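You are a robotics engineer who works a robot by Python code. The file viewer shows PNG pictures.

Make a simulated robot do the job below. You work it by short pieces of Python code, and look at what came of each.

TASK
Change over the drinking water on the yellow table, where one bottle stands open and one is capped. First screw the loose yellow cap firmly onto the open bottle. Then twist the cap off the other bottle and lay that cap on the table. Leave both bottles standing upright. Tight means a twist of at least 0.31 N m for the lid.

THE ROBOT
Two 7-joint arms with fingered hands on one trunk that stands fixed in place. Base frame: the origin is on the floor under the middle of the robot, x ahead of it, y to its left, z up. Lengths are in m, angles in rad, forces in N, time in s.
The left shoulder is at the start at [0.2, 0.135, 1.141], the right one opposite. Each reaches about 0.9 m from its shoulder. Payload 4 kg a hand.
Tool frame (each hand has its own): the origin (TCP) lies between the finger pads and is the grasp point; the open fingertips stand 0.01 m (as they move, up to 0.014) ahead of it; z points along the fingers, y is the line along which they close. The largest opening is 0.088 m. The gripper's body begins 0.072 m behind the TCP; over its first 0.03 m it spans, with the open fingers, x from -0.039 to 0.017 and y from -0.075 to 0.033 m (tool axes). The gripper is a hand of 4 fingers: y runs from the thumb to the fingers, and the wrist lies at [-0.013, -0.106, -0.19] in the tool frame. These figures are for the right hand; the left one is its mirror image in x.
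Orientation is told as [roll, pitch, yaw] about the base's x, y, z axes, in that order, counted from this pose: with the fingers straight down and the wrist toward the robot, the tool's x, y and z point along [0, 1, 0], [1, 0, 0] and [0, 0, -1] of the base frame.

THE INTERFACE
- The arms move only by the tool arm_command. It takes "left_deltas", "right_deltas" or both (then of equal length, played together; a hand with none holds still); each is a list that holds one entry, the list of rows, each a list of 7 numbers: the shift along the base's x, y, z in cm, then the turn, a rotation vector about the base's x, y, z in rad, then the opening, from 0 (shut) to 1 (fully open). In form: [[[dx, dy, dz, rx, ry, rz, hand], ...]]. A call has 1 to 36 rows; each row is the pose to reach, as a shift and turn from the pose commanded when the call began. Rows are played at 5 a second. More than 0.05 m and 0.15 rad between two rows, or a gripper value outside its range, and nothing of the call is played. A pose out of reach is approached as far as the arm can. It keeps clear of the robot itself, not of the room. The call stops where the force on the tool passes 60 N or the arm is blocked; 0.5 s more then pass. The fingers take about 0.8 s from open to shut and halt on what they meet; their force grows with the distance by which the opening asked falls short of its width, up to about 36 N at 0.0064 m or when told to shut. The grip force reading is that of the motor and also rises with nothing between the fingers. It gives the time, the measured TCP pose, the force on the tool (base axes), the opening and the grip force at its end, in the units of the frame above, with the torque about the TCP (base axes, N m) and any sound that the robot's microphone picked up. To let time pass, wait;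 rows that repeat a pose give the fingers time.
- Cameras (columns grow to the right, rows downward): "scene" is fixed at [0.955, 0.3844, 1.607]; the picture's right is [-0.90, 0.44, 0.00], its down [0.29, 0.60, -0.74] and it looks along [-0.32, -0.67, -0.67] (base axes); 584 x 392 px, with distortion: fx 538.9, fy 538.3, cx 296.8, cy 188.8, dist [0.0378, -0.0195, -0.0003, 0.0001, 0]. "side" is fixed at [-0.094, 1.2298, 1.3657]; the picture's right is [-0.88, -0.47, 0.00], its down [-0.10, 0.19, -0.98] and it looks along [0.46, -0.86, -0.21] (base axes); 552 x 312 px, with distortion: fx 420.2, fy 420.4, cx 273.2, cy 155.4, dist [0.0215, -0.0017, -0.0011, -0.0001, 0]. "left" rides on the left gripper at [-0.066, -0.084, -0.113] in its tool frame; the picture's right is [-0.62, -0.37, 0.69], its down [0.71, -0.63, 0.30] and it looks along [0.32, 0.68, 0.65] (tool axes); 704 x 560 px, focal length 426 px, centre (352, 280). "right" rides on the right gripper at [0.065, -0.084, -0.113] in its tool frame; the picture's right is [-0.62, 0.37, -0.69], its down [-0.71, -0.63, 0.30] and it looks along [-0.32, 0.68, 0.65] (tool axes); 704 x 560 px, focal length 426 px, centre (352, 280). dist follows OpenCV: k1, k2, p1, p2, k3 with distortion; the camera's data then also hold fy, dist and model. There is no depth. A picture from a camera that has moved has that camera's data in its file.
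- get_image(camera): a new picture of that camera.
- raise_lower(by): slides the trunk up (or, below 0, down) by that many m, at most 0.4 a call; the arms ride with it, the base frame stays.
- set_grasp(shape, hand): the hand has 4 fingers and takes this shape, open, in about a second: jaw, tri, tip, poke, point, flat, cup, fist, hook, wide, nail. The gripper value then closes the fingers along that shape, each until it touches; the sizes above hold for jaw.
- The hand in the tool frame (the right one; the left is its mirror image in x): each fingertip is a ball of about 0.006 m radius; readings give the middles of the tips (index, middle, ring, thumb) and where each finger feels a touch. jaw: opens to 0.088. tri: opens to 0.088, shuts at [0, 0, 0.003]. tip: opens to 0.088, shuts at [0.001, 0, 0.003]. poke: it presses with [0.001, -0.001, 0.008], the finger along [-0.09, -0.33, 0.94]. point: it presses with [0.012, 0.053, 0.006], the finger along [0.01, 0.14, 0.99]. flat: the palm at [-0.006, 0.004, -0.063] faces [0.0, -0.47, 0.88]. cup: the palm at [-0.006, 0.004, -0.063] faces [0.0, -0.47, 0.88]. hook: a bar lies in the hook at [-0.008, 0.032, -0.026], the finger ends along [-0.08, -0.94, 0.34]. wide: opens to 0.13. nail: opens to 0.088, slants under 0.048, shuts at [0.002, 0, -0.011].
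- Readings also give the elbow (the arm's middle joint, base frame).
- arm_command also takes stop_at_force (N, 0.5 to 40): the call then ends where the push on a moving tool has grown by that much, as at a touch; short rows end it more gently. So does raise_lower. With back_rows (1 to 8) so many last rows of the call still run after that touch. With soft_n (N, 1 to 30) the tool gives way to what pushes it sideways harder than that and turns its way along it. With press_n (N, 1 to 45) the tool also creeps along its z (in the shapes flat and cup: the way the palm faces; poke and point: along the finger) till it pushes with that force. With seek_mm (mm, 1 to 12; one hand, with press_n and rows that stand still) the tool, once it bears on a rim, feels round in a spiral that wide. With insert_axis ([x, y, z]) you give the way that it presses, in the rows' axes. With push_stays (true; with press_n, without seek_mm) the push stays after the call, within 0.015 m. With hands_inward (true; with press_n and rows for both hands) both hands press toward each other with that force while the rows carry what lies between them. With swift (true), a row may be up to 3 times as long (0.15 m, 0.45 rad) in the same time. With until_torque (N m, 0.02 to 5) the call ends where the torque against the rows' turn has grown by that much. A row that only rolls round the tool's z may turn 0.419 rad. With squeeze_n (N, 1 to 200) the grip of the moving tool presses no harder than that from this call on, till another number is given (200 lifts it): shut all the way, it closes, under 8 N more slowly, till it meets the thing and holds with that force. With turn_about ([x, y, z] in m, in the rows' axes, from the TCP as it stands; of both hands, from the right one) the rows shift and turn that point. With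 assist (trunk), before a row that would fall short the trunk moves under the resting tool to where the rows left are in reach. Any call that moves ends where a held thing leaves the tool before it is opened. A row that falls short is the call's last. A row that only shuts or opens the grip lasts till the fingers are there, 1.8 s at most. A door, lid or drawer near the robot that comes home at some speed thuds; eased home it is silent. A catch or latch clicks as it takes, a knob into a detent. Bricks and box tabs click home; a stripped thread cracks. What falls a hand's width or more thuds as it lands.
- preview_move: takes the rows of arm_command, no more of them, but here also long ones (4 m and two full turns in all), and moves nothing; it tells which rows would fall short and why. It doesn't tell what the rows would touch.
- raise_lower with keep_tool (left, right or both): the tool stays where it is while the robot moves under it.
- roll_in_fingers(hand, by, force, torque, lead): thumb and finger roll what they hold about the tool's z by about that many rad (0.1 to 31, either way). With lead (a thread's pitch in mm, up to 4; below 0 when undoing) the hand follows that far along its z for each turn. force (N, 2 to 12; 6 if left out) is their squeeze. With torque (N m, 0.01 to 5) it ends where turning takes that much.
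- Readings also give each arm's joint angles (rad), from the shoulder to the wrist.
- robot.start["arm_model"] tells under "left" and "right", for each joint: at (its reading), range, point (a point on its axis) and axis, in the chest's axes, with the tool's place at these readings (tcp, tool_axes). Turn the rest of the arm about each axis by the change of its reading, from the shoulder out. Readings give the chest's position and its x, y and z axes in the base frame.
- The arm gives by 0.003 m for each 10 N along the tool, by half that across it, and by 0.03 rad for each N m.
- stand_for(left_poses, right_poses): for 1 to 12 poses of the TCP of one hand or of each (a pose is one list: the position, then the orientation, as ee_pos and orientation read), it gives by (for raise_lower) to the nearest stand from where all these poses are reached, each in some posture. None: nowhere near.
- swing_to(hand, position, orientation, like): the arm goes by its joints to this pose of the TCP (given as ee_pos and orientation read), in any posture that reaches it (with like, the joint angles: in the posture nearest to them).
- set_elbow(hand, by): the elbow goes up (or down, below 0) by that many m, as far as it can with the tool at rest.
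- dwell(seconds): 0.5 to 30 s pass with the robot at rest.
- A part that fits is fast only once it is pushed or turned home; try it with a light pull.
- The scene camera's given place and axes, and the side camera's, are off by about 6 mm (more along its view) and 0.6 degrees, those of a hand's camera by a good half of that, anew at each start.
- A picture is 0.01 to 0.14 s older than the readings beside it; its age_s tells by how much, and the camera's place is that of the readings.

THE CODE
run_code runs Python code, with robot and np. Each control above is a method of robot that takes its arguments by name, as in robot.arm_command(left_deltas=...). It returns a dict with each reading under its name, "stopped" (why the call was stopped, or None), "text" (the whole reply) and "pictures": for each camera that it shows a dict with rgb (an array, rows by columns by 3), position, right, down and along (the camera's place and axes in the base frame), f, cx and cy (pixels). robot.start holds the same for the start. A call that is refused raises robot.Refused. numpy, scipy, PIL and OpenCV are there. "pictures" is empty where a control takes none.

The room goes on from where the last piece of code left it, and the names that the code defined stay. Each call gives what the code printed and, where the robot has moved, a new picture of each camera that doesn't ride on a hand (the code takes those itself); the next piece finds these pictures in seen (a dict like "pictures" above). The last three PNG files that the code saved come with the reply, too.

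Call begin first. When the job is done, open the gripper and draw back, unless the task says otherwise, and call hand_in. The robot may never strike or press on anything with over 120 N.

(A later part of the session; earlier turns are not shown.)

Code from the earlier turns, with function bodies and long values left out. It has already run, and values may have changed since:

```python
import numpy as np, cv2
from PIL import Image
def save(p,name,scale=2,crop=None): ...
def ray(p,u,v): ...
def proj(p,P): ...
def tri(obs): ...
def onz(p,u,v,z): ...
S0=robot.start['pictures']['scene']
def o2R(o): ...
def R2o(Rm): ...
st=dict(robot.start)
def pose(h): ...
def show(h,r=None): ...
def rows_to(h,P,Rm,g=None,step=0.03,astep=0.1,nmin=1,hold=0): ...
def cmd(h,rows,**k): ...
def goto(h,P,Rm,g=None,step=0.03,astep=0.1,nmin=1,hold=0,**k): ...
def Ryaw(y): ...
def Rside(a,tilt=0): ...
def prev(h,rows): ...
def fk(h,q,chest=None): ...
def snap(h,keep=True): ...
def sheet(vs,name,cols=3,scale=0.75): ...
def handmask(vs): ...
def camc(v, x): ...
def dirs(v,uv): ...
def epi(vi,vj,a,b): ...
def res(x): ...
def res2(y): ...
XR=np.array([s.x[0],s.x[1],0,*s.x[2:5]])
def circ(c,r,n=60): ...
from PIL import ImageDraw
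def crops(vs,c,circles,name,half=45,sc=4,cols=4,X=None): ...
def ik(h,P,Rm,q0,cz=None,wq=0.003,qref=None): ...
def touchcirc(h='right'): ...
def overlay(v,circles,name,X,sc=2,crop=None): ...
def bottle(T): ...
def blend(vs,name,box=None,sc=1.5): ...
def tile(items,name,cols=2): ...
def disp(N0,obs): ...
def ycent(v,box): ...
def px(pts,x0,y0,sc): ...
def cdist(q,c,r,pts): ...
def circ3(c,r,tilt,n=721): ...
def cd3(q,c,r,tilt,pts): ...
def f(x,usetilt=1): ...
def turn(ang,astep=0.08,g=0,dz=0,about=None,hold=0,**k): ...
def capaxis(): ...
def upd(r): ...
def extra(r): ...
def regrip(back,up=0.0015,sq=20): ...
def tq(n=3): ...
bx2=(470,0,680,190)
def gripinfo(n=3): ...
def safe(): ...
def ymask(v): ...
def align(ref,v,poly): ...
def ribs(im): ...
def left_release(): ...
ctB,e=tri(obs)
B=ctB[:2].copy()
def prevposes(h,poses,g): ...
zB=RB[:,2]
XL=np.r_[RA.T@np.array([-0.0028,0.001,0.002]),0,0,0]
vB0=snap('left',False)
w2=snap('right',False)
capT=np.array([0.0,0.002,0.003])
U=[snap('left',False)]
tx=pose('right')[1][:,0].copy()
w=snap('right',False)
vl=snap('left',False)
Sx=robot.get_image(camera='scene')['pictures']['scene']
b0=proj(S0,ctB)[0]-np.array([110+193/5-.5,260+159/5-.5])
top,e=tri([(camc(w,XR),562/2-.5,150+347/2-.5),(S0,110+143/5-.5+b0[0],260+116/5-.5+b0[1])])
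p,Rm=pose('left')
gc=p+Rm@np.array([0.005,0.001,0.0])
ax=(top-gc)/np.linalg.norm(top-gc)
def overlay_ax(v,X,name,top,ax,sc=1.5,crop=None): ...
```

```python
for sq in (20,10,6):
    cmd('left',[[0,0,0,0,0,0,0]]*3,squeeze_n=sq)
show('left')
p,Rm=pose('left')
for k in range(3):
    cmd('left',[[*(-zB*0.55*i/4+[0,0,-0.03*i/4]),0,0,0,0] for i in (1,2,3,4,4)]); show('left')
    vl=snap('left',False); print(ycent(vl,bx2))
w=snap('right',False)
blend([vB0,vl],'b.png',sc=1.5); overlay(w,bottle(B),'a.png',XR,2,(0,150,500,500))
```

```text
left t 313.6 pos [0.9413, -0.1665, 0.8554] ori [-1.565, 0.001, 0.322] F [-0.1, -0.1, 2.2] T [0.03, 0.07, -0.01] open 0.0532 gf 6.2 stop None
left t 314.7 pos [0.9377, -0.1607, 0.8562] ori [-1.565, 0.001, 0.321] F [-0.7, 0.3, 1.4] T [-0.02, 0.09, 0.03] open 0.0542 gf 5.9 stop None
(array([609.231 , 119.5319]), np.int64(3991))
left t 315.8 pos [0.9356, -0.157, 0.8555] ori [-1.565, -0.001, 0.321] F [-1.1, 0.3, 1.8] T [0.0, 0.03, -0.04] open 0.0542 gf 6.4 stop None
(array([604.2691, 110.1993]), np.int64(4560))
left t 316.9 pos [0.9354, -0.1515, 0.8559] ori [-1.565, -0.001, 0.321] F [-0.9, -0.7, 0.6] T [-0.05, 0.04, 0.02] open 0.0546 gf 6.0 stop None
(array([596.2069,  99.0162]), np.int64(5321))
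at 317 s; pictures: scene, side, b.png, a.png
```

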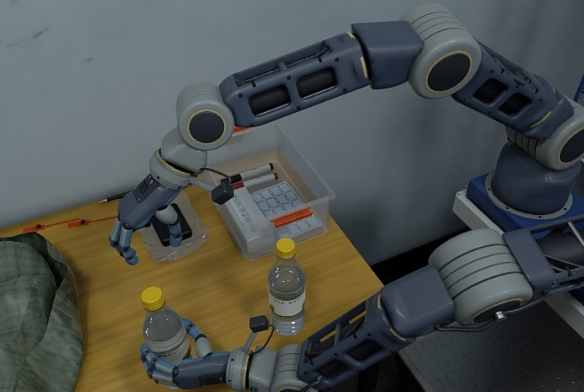

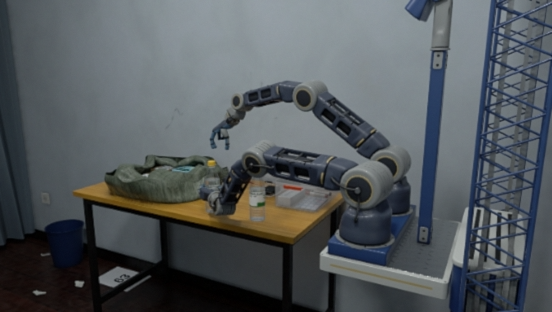

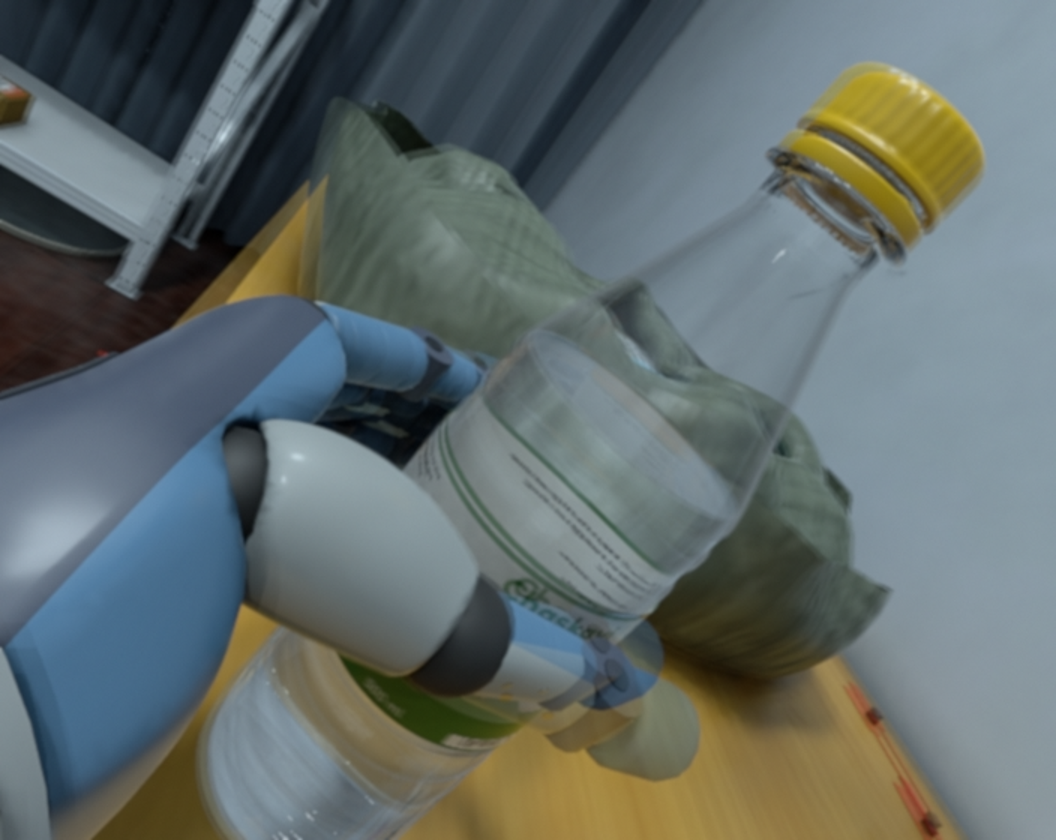

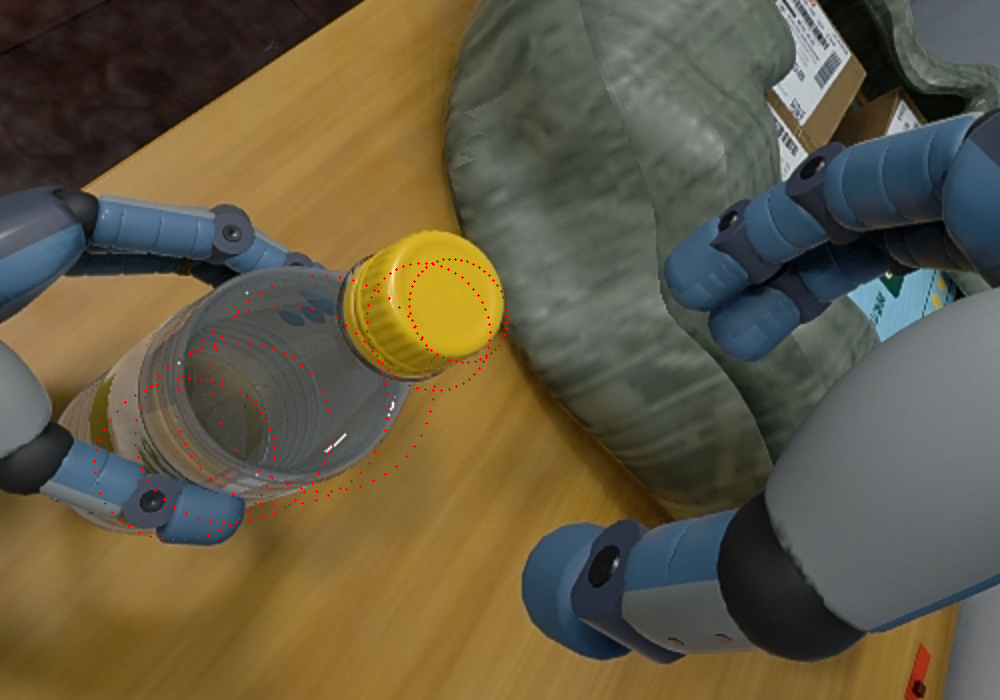

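```python
cmd('left',[[0,0,0,0,0,0,g] for g in (0.64,0.67,0.69,0.71,0.73,0.76,0.8,0.85,0.85,0.85)]); show('left'); print(st.get('left_touch'))
upd(robot.dwell(seconds=1))
vl=snap('left',False); print(ycent(vl,bx2),ycent(vB0,bx2)); w=snap('right',False)
blend([vB0,vl],'b.png',sc=1.5)
c_=np.array([0.934,-0.146,0.97]); crops([w],c_,[(c_,0.0145)],'a.png',half=65,sc=5,cols=1)
```

```text
left t 319.1 pos [0.9357, -0.1515, 0.8557] ori [-1.566, -0.002, 0.321] F [0.4, -0.1, -0.4] T [0.0, 0.01, 0.02] open 0.0744 gf 0.0 stop None
None
(array([591.7231,  86.4346]), np.int64(6592)) (array([592.3846,  94.0269]), np.int64(6097))
at 320 s; pictures: scene, side, b.png, a.png
```

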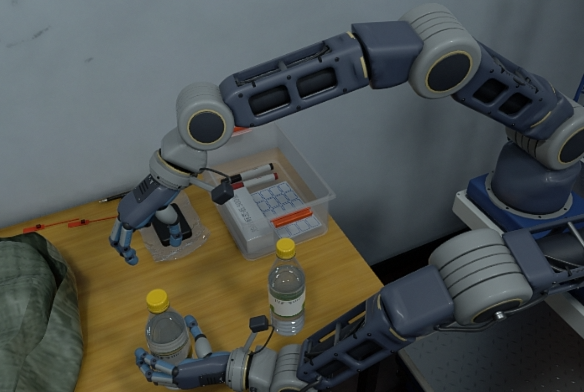

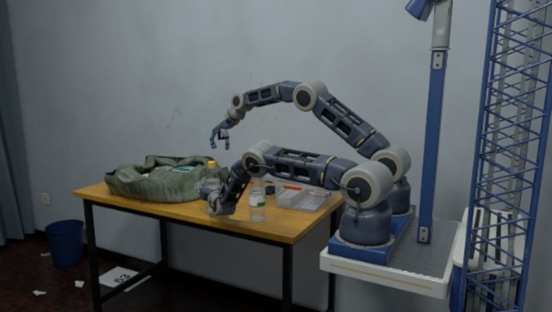

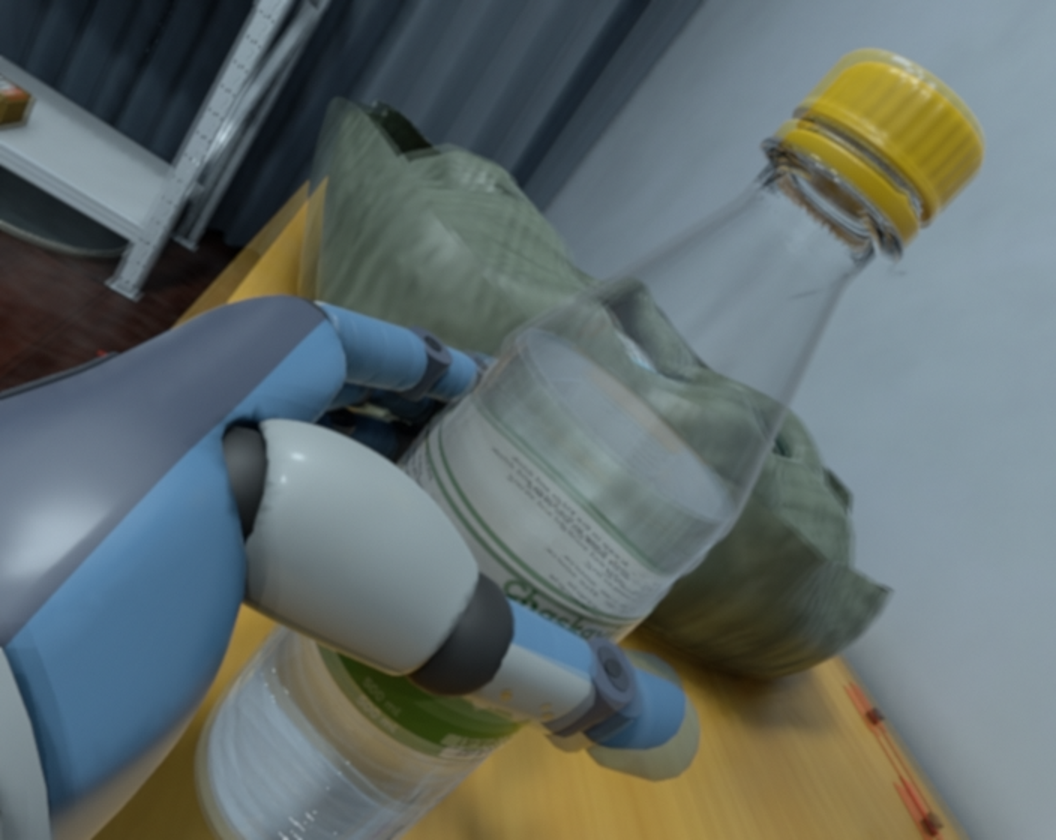

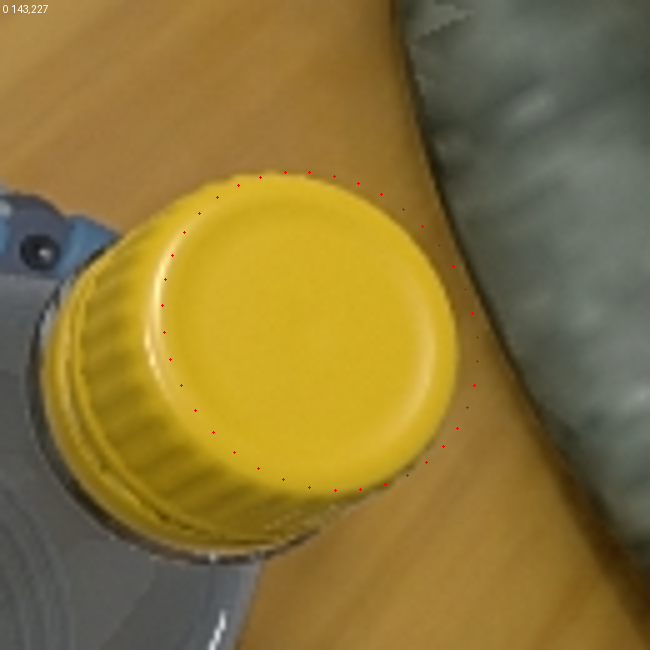

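```python
ctB2=onz(camc(w,XR),301/5+143-.5,333/5+227-.5,0.970); print(ctB2)
cmd('left',[[*(-zB*0.22*k+[0,0,0.9*k]),0,0,0,0.85] for k in (0.5,1,1)]); show('left')
vB2=snap('left',False); bx3=(440,0,680,210)
cmd('left',[[0,0,0,0,0,0,g] for g in (0.8,0.76,0.72,0.69,0.66,0.6,0.5,0.5)],squeeze_n=6); show('left')
print(ycent(snap('left',False),bx3)[0]-ycent(vB2,bx3)[0])
for sq in (12,20,30):
    cmd('left',[[0,0,0,0,0,0,0.0]]*3,squeeze_n=sq); show('left'); print(ycent(snap('left',False),bx3)[0]-ycent(vB2,bx3)[0])
for i in range(5):
    cmd('left',[[0,0,-0.07,0,0,0,0]]*3); show('left'); print(st['left_mean force'],ycent(snap('left',False),bx3)[0]-ycent(vB2,bx3)[0])
    if st['left_mean force'][2]>14: break
print(st['left_fingertips'])
w=snap('right',False); crops([w],ctB2,[(ctB2,0.0145)],'a.png',half=65,sc=5,cols=1)
```

```text
[ 0.9318 -0.1445  0.97  ]
left t 321.0 pos [0.9339, -0.1484, 0.8647] ori [-1.566, -0.002, 0.321] F [-0.6, -0.6, 0.1] T [0.01, -0.02, 0.01] open 0.0744 gf 0.1 stop None
left t 323.8 pos [0.9348, -0.1482, 0.8647] ori [-1.566, -0.002, 0.321] F [0.4, 0.3, 0.9] T [0.02, -0.01, 0.01] open 0.0576 gf 5.9 stop None
[-1.1939 -4.61  ]
left t 324.6 pos [0.9348, -0.1481, 0.8646] ori [-1.566, -0.002, 0.321] F [-0.8, -0.5, 0.3] T [0.0, -0.04, 0.02] open 0.0561 gf 11.9 stop None
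[-0.9723 -4.7981]
left t 325.3 pos [0.9349, -0.1481, 0.8649] ori [-1.566, -0.003, 0.321] F [0.4, -0.8, 0.0] T [0.05, -0.05, 0.01] open 0.0529 gf 20.3 stop None
[-3.6844 -5.9984]
left t 326.0 pos [0.9349, -0.1481, 0.8649] ori [-1.566, -0.003, 0.321] F [0.4, 0.3, 0.2] T [0.05, -0.11, -0.03] open 0.0469 gf 30.2 stop None
[-4.6684 -6.7225]
left t 326.7 pos [0.9351, -0.1481, 0.8647] ori [-1.568, -0.006, 0.322] F [0.0, -0.8, 2.8] T [0.0, -0.13, -0.02] open 0.0464 gf 30.1 stop None
[0.25, -0.28, 2.97] [-4.7896 -7.5614]
left t 327.5 pos [0.9351, -0.1481, 0.8647] ori [-1.568, -0.006, 0.322] F [-0.1, -0.3, 2.5] T [0.04, -0.1, 0.0] open 0.0464 gf 29.7 stop None
[-0.01, -0.14, 2.91] [-4.4149 -7.4379]
left t 328.2 pos [0.9351, -0.1483, 0.8643] ori [-1.569, -0.006, 0.322] F [-0.6, -0.4, 4.4] T [-0.01, -0.09, 0.0] open 0.0464 gf 29.9 stop None
[-1.43, -0.59, 5.36] [-2.0564 -7.2349]
left t 328.9 pos [0.9352, -0.149, 0.864] ori [-1.569, -0.006, 0.322] F [-0.6, -0.5, 6.1] T [0.03, -0.1, 0.0] open 0.0464 gf 30.2 stop None
[-1.04, -1.02, 7.03] [-1.1256 -7.8167]
left t 329.6 pos [0.9337, -0.1482, 0.8631] ori [-1.568, -0.008, 0.321] F [-0.3, 0.3, 7.4] T [0.02, -0.1, 0.03] open 0.0464 gf 30.1 stop None
[-0.7, 0.04, 6.21] [-0.2982 -7.1466]
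[[-0.0048, 0.0311, 0.0041], [0.0085, 0.0312, 0.0029], [0.023, 0.032, -0.0001], [-0.0003, -0.034, 0.0025]]
at 330 s; pictures: scene, side, a.png
```

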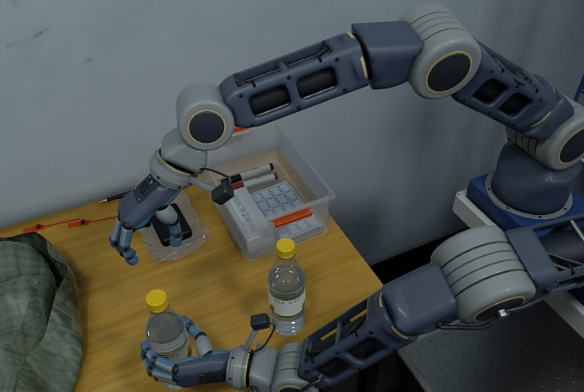

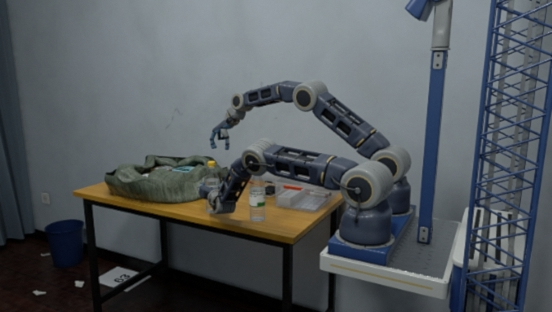

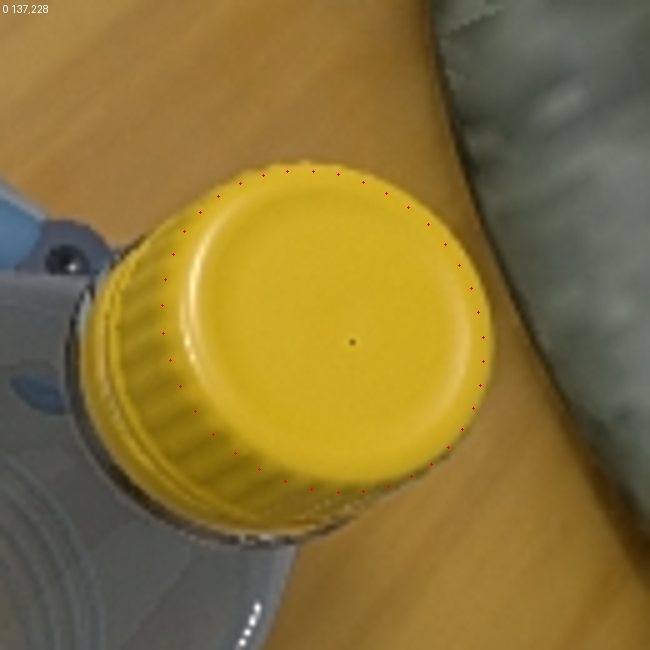

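```python
for i in range(6):
    cmd('left',[[0,0,-0.12,0,0,0,0]]*3); print(st['left_mean force'],st['left_ee_pos'],st['left_fingertips'][3])
    if st['left_mean force'][2]>15: break
w=snap('right',False)
ct=onz(camc(w,XR),334/5+137-.5,324/5+228-.5,0.970); print(ct)
camT=np.array([0.002,0.003,0]); Rr=Ryaw(-0.55)
goto('right',np.array([*ct[:2],1.0])-Rr@camT,Rr,g=0.55,step=0.01,hold=1)
goto('right',np.array([*ct[:2],0.960])-Rr@camT,Rr,g=0.55,step=0.005,hold=2,stop_at_force=3); show('left')
w=snap('right',False)
if not st['stopped']:
    cmd('right',[[0,0,0,0,0,0,g] for g in (0.45,0.39,0.34,0.3,0,0,0)],squeeze_n=8); gripinfo()
w3=snap('right',False); vl=snap('left',False)
tile([(w2,(250,280,400,430),4),(w,(250,280,400,430),4),(w3,(250,280,400,430),4),(vl,(450,0,704,220),2.7)],'b.png')
```

```text
[-1.06, -0.2, 7.9] [0.9341, -0.1482, 0.8629] [-0.001, -0.0348, 0.0032]
[-0.65, -0.41, 9.41] [0.9339, -0.148, 0.8627] [-0.001, -0.0348, 0.0032]
[-2.06, 0.2, 11.96] [0.9362, -0.1482, 0.8635] [-0.001, -0.0348, 0.0032]
[-2.07, 0.05, 12.9] [0.9361, -0.1482, 0.8633] [-0.001, -0.0348, 0.0032]
[-1.91, -0.44, 14.07] [0.9362, -0.1481, 0.863] [-0.001, -0.0348, 0.0032]
[-2.19, -0.19, 15.77] [0.9346, -0.1474, 0.8632] [-0.001, -0.0348, 0.0032]
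[ 0.9322 -0.1444  0.97  ]
right t 335.8 pos [0.9286, -0.1424, 0.9994] ori [-0.001, -0.002, -0.557] F [-0.5, 0.7, 0.2] T [-0.02, 0.0, 0.0] open 0.0485 gf 0.0 stop None
right t 337.9 pos [0.9291, -0.1449, 0.9614] ori [-0.002, -0.001, -0.549] F [0.2, 0.2, 0.0] T [0.01, -0.01, -0.03] open 0.0485 gf 0.0 stop None
left t 337.9 pos [0.9347, -0.1475, 0.8633] ori [-1.577, -0.011, 0.321] F [-1.4, 0.4, 16.1] T [0.0, 0.0, 0.0] open 0.0459 gf 29.7 stop None
tips [[0.0069, 0.0218, 0.0037], [-0.0067, 0.0206, 0.0032], [-0.0004, -0.0163, 0.0022]] ctr [0.0017 0.003 ] touch [[0.0062, 0.0179, 0.0042], [-0.005, 0.0172, 0.0029], [0.0009, -0.0121, 0.002]] ctr [0.0014 0.0033] F [ 0.7733 -0.97    0.1167] Tz [-0.0133 -0.0133] z 0.9617 open 0.0274
at 342 s; pictures: scene, side, b.png
```

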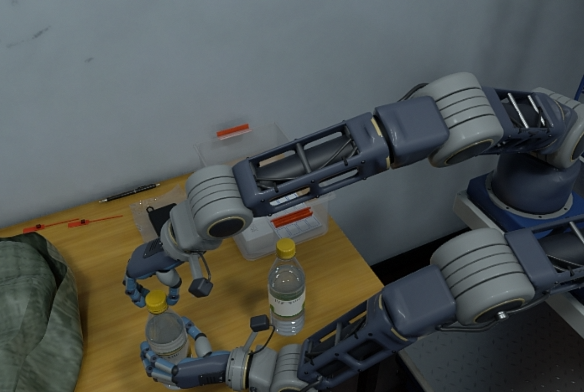

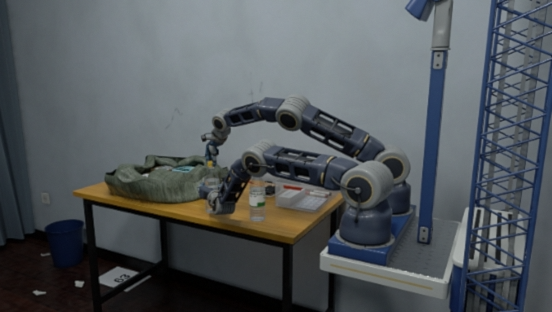

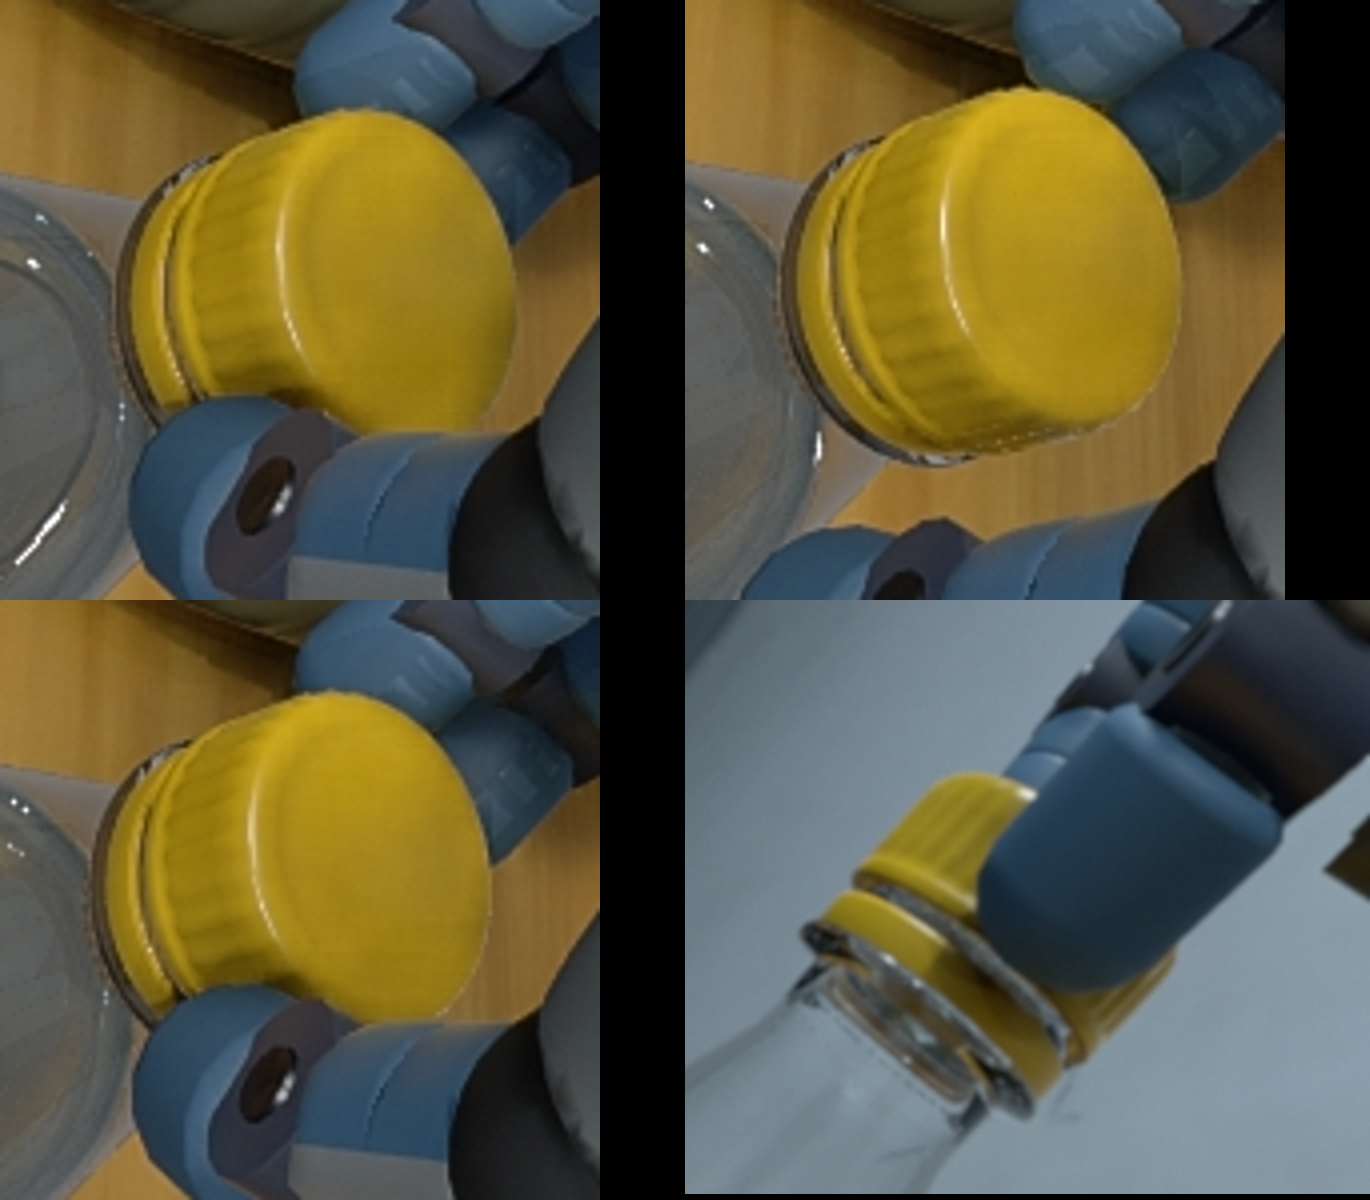

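```python
def step(ang,astep=0.035,g=0,**k):
    n=int(np.ceil(abs(ang)/astep)); ab=list(map(float,pose('right')[1]@capT))
    r=cmd('right',[[0,0,0,0,0,ang*i/n,g] for i in range(1,n+1)],turn_about=ab,**k)
    t=np.array(st['right_fingertips'])[[0,1,3]]*1000
    print('yaw %.3f T %.2f / %.2f F'%(st['right_orientation'][2],st['right_torque'][2],st['left_torque'][2]),st['right_contact_force'],'gf',st['right_grasp_force'],'tips',np.round(t,1).tolist(),extra(r)[1:])
    return r
capT=np.array([0.0012,0.003,0.003])
cmd('right',[[0,0,0,0,0,0,0]]*3,squeeze_n=12)
for i in range(10):
    step(0.07)
    if not safe(): break
```

```text
yaw -0.480 T -0.07 / 0.05 F [-0.9, -1.4, 0.7] gf 12.5 tips [[6.9, 22.0, 2.3], [-7.5, 19.9, 2.9], [0.7, -16.2, 2.3]] []
yaw -0.411 T -0.07 / 0.10 F [0.0, -1.3, -0.8] gf 12.1 tips [[7.6, 22.5, 4.1], [-7.5, 19.3, 3.1], [1.7, -16.4, 2.7]] []
yaw -0.341 T -0.16 / 0.16 F [0.2, -2.9, 1.3] gf 11.9 tips [[6.1, 22.9, 3.6], [-7.5, 19.3, 3.1], [1.7, -16.4, 2.7]] []
yaw -0.272 T -0.24 / 0.21 F [-0.6, -1.9, 0.1] gf 11.9 tips [[6.2, 22.0, 3.4], [-7.5, 19.3, 3.1], [1.7, -16.4, 2.7]] []
yaw -0.204 T -0.28 / 0.28 F [0.9, -1.1, 1.0] gf 11.8 tips [[6.2, 22.0, 3.4], [-7.5, 19.3, 3.1], [1.7, -16.4, 2.7]] []
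yaw -0.133 T -0.22 / 0.20 F [0.8, -2.4, -1.3] gf 11.6 tips [[6.2, 22.0, 3.4], [-8.0, 18.1, 3.2], [-3.3, -14.9, 1.4]] []
yaw -0.068 T -0.21 / 0.17 F [1.0, -3.3, 1.0] gf 12.0 tips [[7.5, 21.5, 3.0], [-8.0, 17.3, 3.3], [-1.0, -14.6, 1.3]] []
yaw 0.005 T -0.14 / 0.11 F [2.4, -3.9, -0.7] gf 12.2 tips [[7.5, 21.5, 3.0], [-8.6, 16.2, 2.0], [-3.4, -14.0, 1.0]] []
yaw 0.072 T -0.11 / 0.11 F [1.9, -4.0, 0.4] gf 12.3 tips [[7.0, 22.1, 3.4], [-6.6, 16.9, 2.2], [0.2, -15.1, 0.8]] []
yaw 0.149 T -0.16 / 0.16 F [2.4, -4.3, -0.4] gf 11.9 tips [[7.0, 22.1, 3.4], [-7.0, 16.3, 1.7], [1.0, -13.6, 0.8]] []
at 351 s; pictures: scene, side
```

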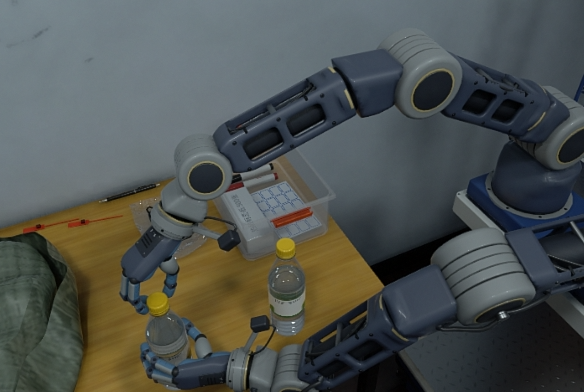

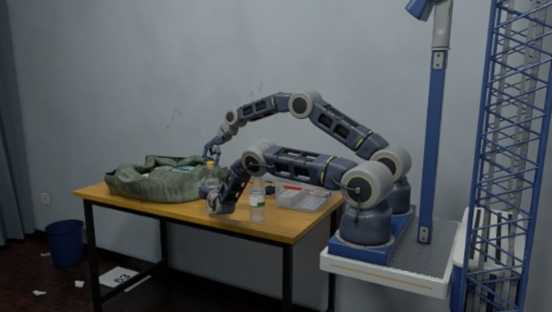

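```python
cmd('right',[[0,0,0,0,0,0,g] for g in (0.35,0.48,0.6,0.6)]); show('right'); show('left')
W=[snap('right',False)]; Lc=[ycent(snap('left',False),bx3)[0]]
for a in (-0.23,-0.23,-0.23,0.35,0.34,0.25):
    turn(a,astep=0.06,g=0.6,hold=2); W.append(snap('right',False)); print(st['right_joint angles'],st['chest position'])
tile([(x,(250,280,400,430),3) for x in W],'a.png',4)
```

```text
right t 353.2 pos [0.9308, -0.1488, 0.961] ori [-0.001, -0.001, 0.15] F [0.2, 0.4, 0.7] T [0.0, 0.0, -0.02] open 0.0516 gf 0.0 stop None
left t 353.2 pos [0.9359, -0.1485, 0.8633] ori [-1.576, -0.008, 0.324] F [0.2, 0.6, 14.3] T [0.03, 0.02, 0.07] open 0.0454 gf 30.0 stop None
right t 354.7 pos [0.9294, -0.146, 0.9613] ori [0.004, 0.002, -0.073] F [0.3, 0.8, 0.0] T [-0.02, 0.0, -0.01] open 0.0516 gf 0.2 stop None
   left F [-0.8, 0.2, 13.9] T [0.02, -0.04, 0.06] []
[-0.073, 0.934, -0.222, 1.004, 0.248, 0.581, -0.089] [0.2016, -0.0003, 1.0418]
right t 355.9 pos [0.9293, -0.1454, 0.9623] ori [-0.004, -0.002, -0.306] F [-0.4, 0.0, 0.1] T [0.0, -0.04, 0.0] open 0.0516 gf 0.1 stop None
   left F [0.1, 0.8, 13.9] T [0.02, -0.03, 0.09] []
[-0.204, 0.96, -0.424, 0.997, 0.218, 0.613, 0.229] [0.2016, -0.0003, 1.0418]
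right t 357.2 pos [0.9291, -0.1452, 0.9616] ori [0.001, -0.003, -0.535] F [-0.2, 0.5, -0.4] T [0.01, -0.02, -0.01] open 0.0516 gf 0.0 stop None
   left F [-0.3, 0.5, 13.6] T [0.0, -0.03, 0.06] []
[-0.297, 1.021, -0.593, 0.937, 0.197, 0.716, 0.527] [0.2016, -0.0003, 1.0418]
right t 358.9 pos [0.9278, -0.1441, 0.9616] ori [-0.001, 0.001, -0.189] F [0.2, 0.1, -0.1] T [0.01, 0.0, 0.01] open 0.0516 gf 0.1 stop None
   left F [0.3, 0.3, 13.3] T [0.01, -0.05, 0.05] []
[-0.141, 0.937, -0.319, 1.016, 0.225, 0.581, 0.075] [0.2016, -0.0003, 1.0418]
right t 360.6 pos [0.9299, -0.1475, 0.962] ori [0.001, 0.004, 0.15] F [-0.6, 0.1, 0.3] T [-0.01, -0.01, 0.02] open 0.0516 gf 0.2 stop None
   left F [-0.2, 0.7, 13.0] T [-0.01, -0.05, 0.01] []
[0.052, 0.941, -0.026, 0.969, 0.257, 0.616, -0.375] [0.2016, -0.0003, 1.0418]
right t 362.1 pos [0.9305, -0.1472, 0.9611] ori [0.002, 0.001, 0.401] F [-1.1, -0.3, -0.8] T [0.03, -0.02, -0.01] open 0.0516 gf 0.0 stop None
   left F [0.3, 0.6, 14.5] T [-0.01, -0.06, 0.02] []
[0.162, 0.998, 0.147, 0.86, 0.272, 0.735, -0.67] [0.2017, -0.0004, 1.0418]
at 362 s; pictures: scene, side, a.png
```

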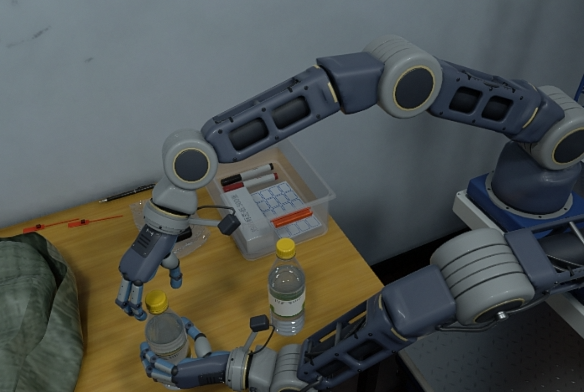

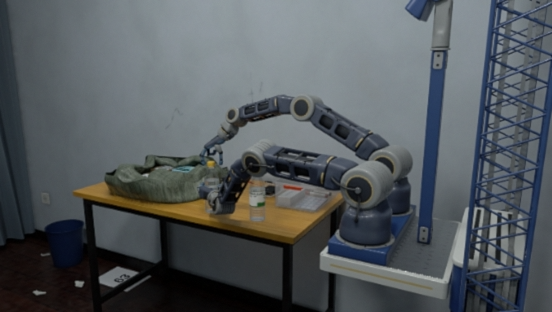

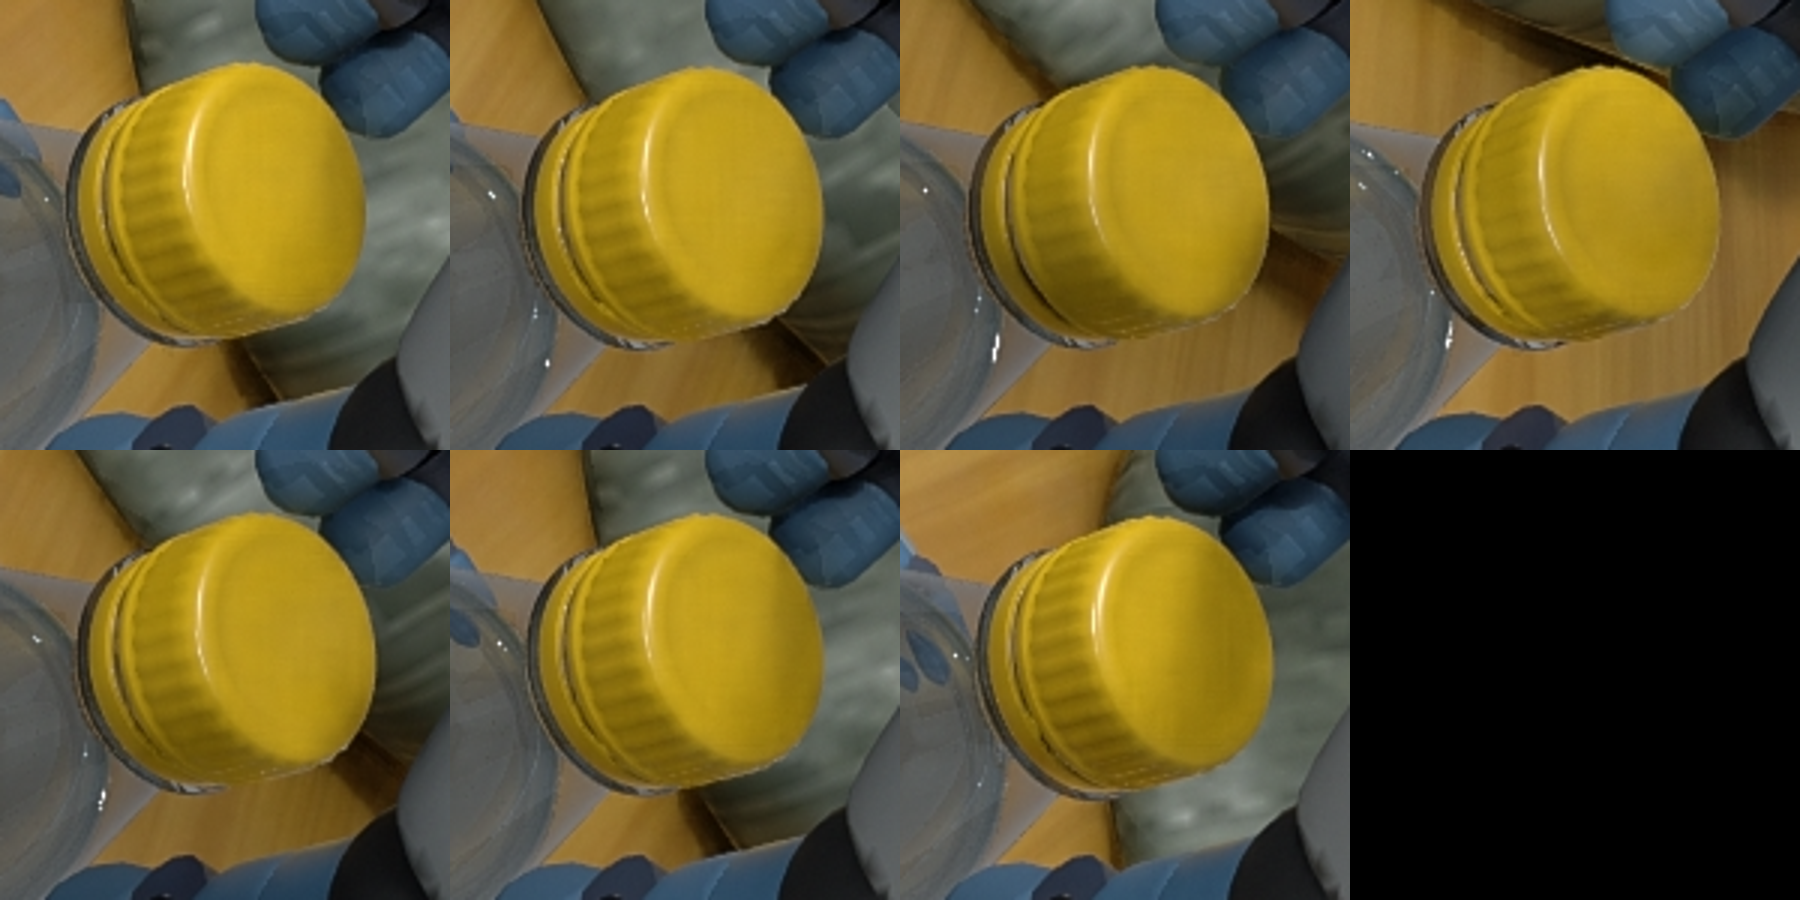

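```python
turn(-1.02,astep=0.1,g=0.55,dz=-0.001,hold=2)
cmd('right',[[0,0,0,0,0,0,g] for g in (0.45,0.39,0.34,0.3,0,0,0)],squeeze_n=10); gripinfo(2)
cmd('right',[[0,0,0,0,0,0,0]]*3,squeeze_n=22)
cmd('right',[[0,0,0,0,0,0,0]]*5,squeeze_n=34); gripinfo(2); show('left')
U=[snap('left',False)]; Tm=0
def safe():
    t=st.get('right_touch'); F=np.array(st['right_contact_force']); tp=np.array(st['right_fingertips'])
    return (not st['stopped']) and t and t[3] is not None and st['right_opening']>0.012 and np.linalg.norm(F[:2])<8 and t[3][2]>-0.002 and abs(tp[0,1]-tp[1,1])<0.008 and tp[3,0]<0.0115
for a in [0.12,0.12,0.1,0.08]+[0.06]*9:
    step(a,astep=0.06); U.append(snap('left',False)); T=-st['right_torque'][2]
    if not safe(): print('UNSAFE'); break
    Tm=max(Tm,T)
    if Tm>0.4 and T<0.6*Tm: print('drop'); break
tile([(p,(480,40,660,220),2.2) for p in U[-8:]],'b.png',4)
```

```text
right t 364.8 pos [0.9303, -0.1437, 0.9603] ori [-0.001, 0.0, -0.619] F [0.0, -0.2, -0.5] T [0.03, -0.01, 0.06] open 0.0478 gf 0.0 stop None
   left F [0.2, 0.4, 13.1] T [-0.01, -0.03, 0.04] []
tips [[0.0084, 0.0218, 0.0033], [-0.0073, 0.0196, 0.0035], [0.0, -0.017, 0.0022]] ctr [0.0031 0.0026] touch [[0.0073, 0.0176, 0.0034], [-0.0047, 0.017, 0.0029], [0.0008, -0.0115, 0.002]] ctr [0.002  0.0035] F [ 0.425 -1.055  0.   ] Tz [-0.02  0.  ] z 0.9602 open 0.0275
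tips [[0.0064, 0.021, 0.0031], [-0.0106, 0.0189, 0.0029], [-0.0009, -0.0155, 0.0016]] ctr [-0.      0.0033] touch [[0.0052, 0.018, 0.0033], [-0.0083, 0.015, 0.003], [-0.0007, -0.0123, 0.0022]] ctr [0.0015 0.003 ] F [ 0.945 -0.34  -0.16 ] Tz [ 0.125 -0.065] z 0.9603 open 0.0215
left t 371.1 pos [0.9357, -0.1486, 0.8631] ori [-1.576, -0.011, 0.319] F [-0.9, 0.8, 14.4] T [-0.02, -0.07, -0.05] open 0.0449 gf 29.4 stop None
yaw -0.499 T 0.01 / -0.03 F [0.9, -0.4, -0.6] gf 33.8 tips [[5.9, 21.3, 3.5], [-9.6, 17.2, 2.0], [1.1, -15.1, 1.3]] []
yaw -0.380 T -0.17 / 0.09 F [-0.3, -2.2, 1.0] gf 33.8 tips [[5.9, 21.3, 3.5], [-8.0, 16.7, 1.5], [4.8, -14.5, 2.0]] []
yaw -0.287 T -0.30 / 0.18 F [-0.6, -1.9, -0.4] gf 33.5 tips [[3.7, 21.9, 3.6], [-9.5, 16.2, 2.9], [4.8, -14.5, 2.0]] []
yaw -0.208 T -0.49 / 0.38 F [0.2, -2.2, 0.3] gf 33.7 tips [[4.9, 21.4, 2.5], [-7.9, 15.8, 2.7], [4.8, -14.5, 2.0]] []
yaw -0.156 T -0.54 / 0.40 F [-1.3, -1.7, -0.4] gf 34.3 tips [[4.4, 21.7, 2.5], [-7.7, 15.3, 2.4], [4.9, -14.9, 2.6]] []
yaw -0.093 T -0.47 / 0.37 F [-0.1, 0.1, -0.1] gf 33.6 tips [[5.6, 21.1, 3.8], [-6.7, 15.0, 1.6], [4.9, -14.9, 2.6]] []
yaw -0.021 T -0.10 / 0.09 F [8.2, -0.8, -2.1] gf 34.4 tips [[3.8, 8.0, 0.0], [-10.9, 11.2, 0.7], [-8.5, 6.5, -6.1]] []
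UNSAFE
at 377 s; pictures: scene, side, b.png
```

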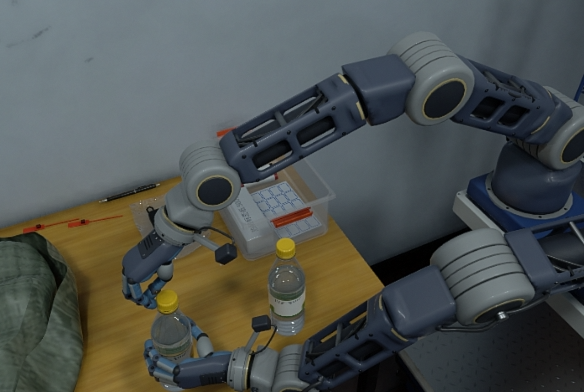

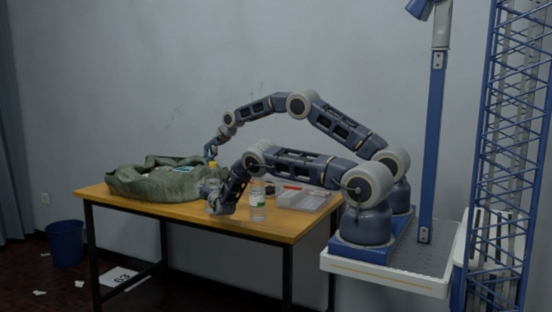

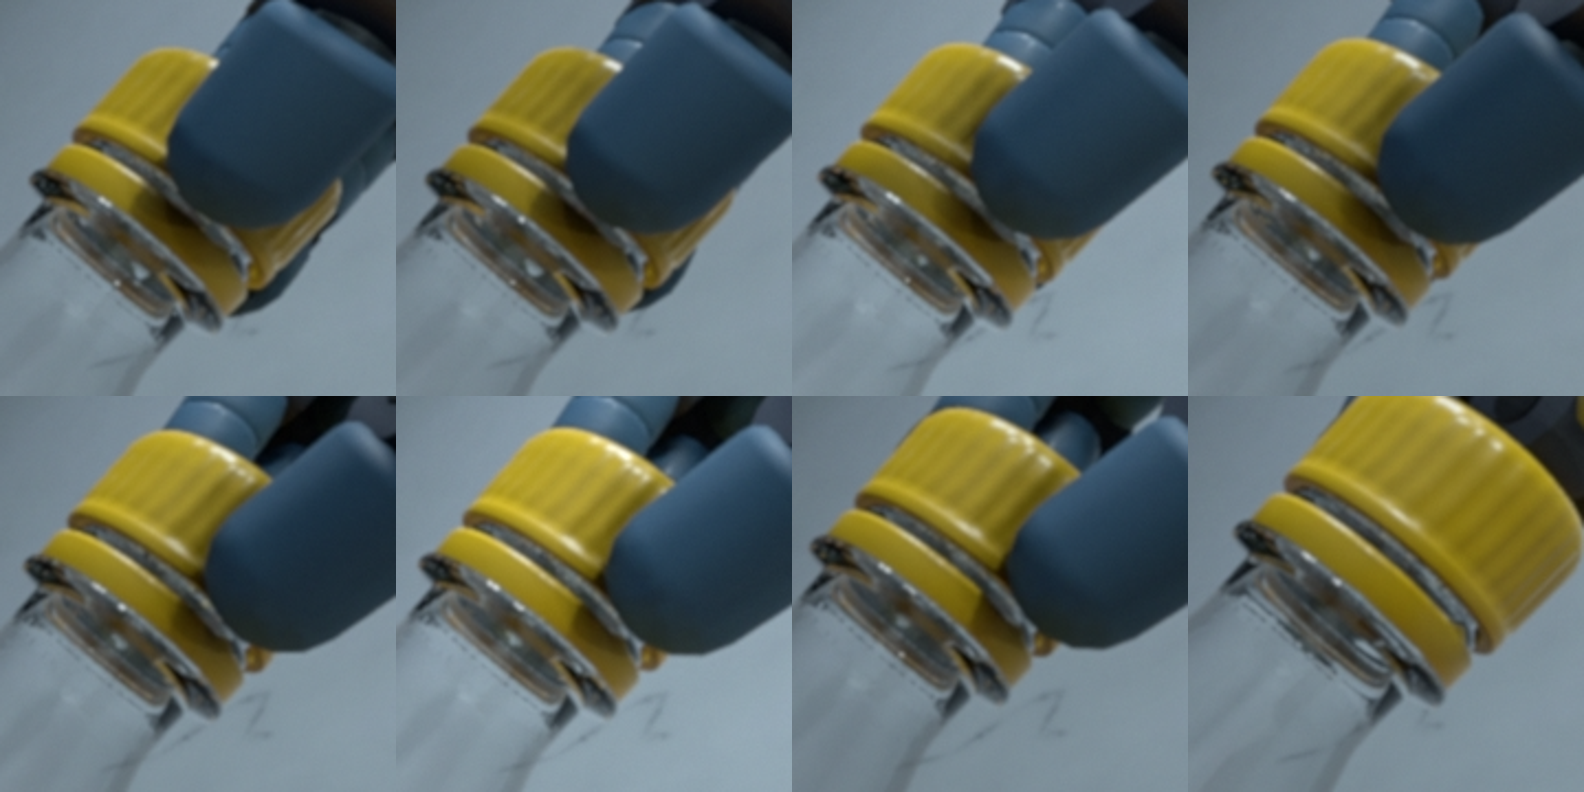

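```python
print(st['right_fingertips'],st.get('right_touch')); show('left')
w=snap('right',False); save(w,'a.png',2.5,(180,230,480,500))
T_=np.array([t for t in st['right_touch'] if t is not None]); print(T_)
dirv=pose('right')[1]@np.array([-0.55,0.83,0]); dirv[2]=0
cmd('right',[[*(dirv*0.3*i+[0,0,0.02*i]),0,0,0,0] for i in range(1,9)]); show('right'); print(st.get('right_touch'))
cmd('right',[[0,0,z,0,0,0,0] for z in (0.4,1,2,3,4,5)],stop_at_force=6); show('right'); show('left')
cmd('right',[[0,0,0,0,0,0,g] for g in (0.3,0.55,0.55,0.55)]); show('right')
vl=snap('left',False); blend([U[0],vl],'b.png',sc=1.5)
```

```text
[[0.0038, 0.008, 0.0], [-0.0109, 0.0112, 0.0007], [-0.0213, -0.0031, -0.0551], [-0.0085, 0.0065, -0.0061]] [[0.0056, 0.004, -0.0005], None, None, None]
left t 376.6 pos [0.9333, -0.1486, 0.8601] ori [-1.573, -0.01, 0.324] F [-10.3, 1.8, 13.7] T [0.01, -0.27, 0.09] open 0.043 gf 29.8 stop None
[[ 0.0056  0.004  -0.0005]]
right t 377.8 pos [0.9338, -0.146, 0.9603] ori [-0.006, -0.004, -0.021] F [6.6, -0.3, -0.7] T [-0.04, -0.02, -0.06] open 0.0038 gf 34.1 stop stopped in row 1 (right hand): the held thing left the tool; the commanded pose is now the measured one
[[0.006, -0.0032, -0.0001], None, None, None]
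right t 380.2 pos [0.9325, -0.1478, 1.0115] ori [-0.005, -0.004, -0.022] F [-0.5, 0.0, 0.3] T [0.03, -0.01, 0.0] open 0.0001 gf 33.7 stop None
left t 380.2 pos [0.9339, -0.1471, 0.8604] ori [-1.574, -0.018, 0.319] F [1.9, -0.3, 1.9] T [0.01, -0.15, -0.05] open 0.0422 gf 30.1 stop None
right t 382.4 pos [0.9325, -0.1477, 1.0111] ori [-0.005, -0.004, -0.022] F [0.1, -0.7, -0.6] T [-0.01, 0.01, -0.01] open 0.0474 gf 0.0 stop None
at 382 s; pictures: scene, side, a.png, b.png
```

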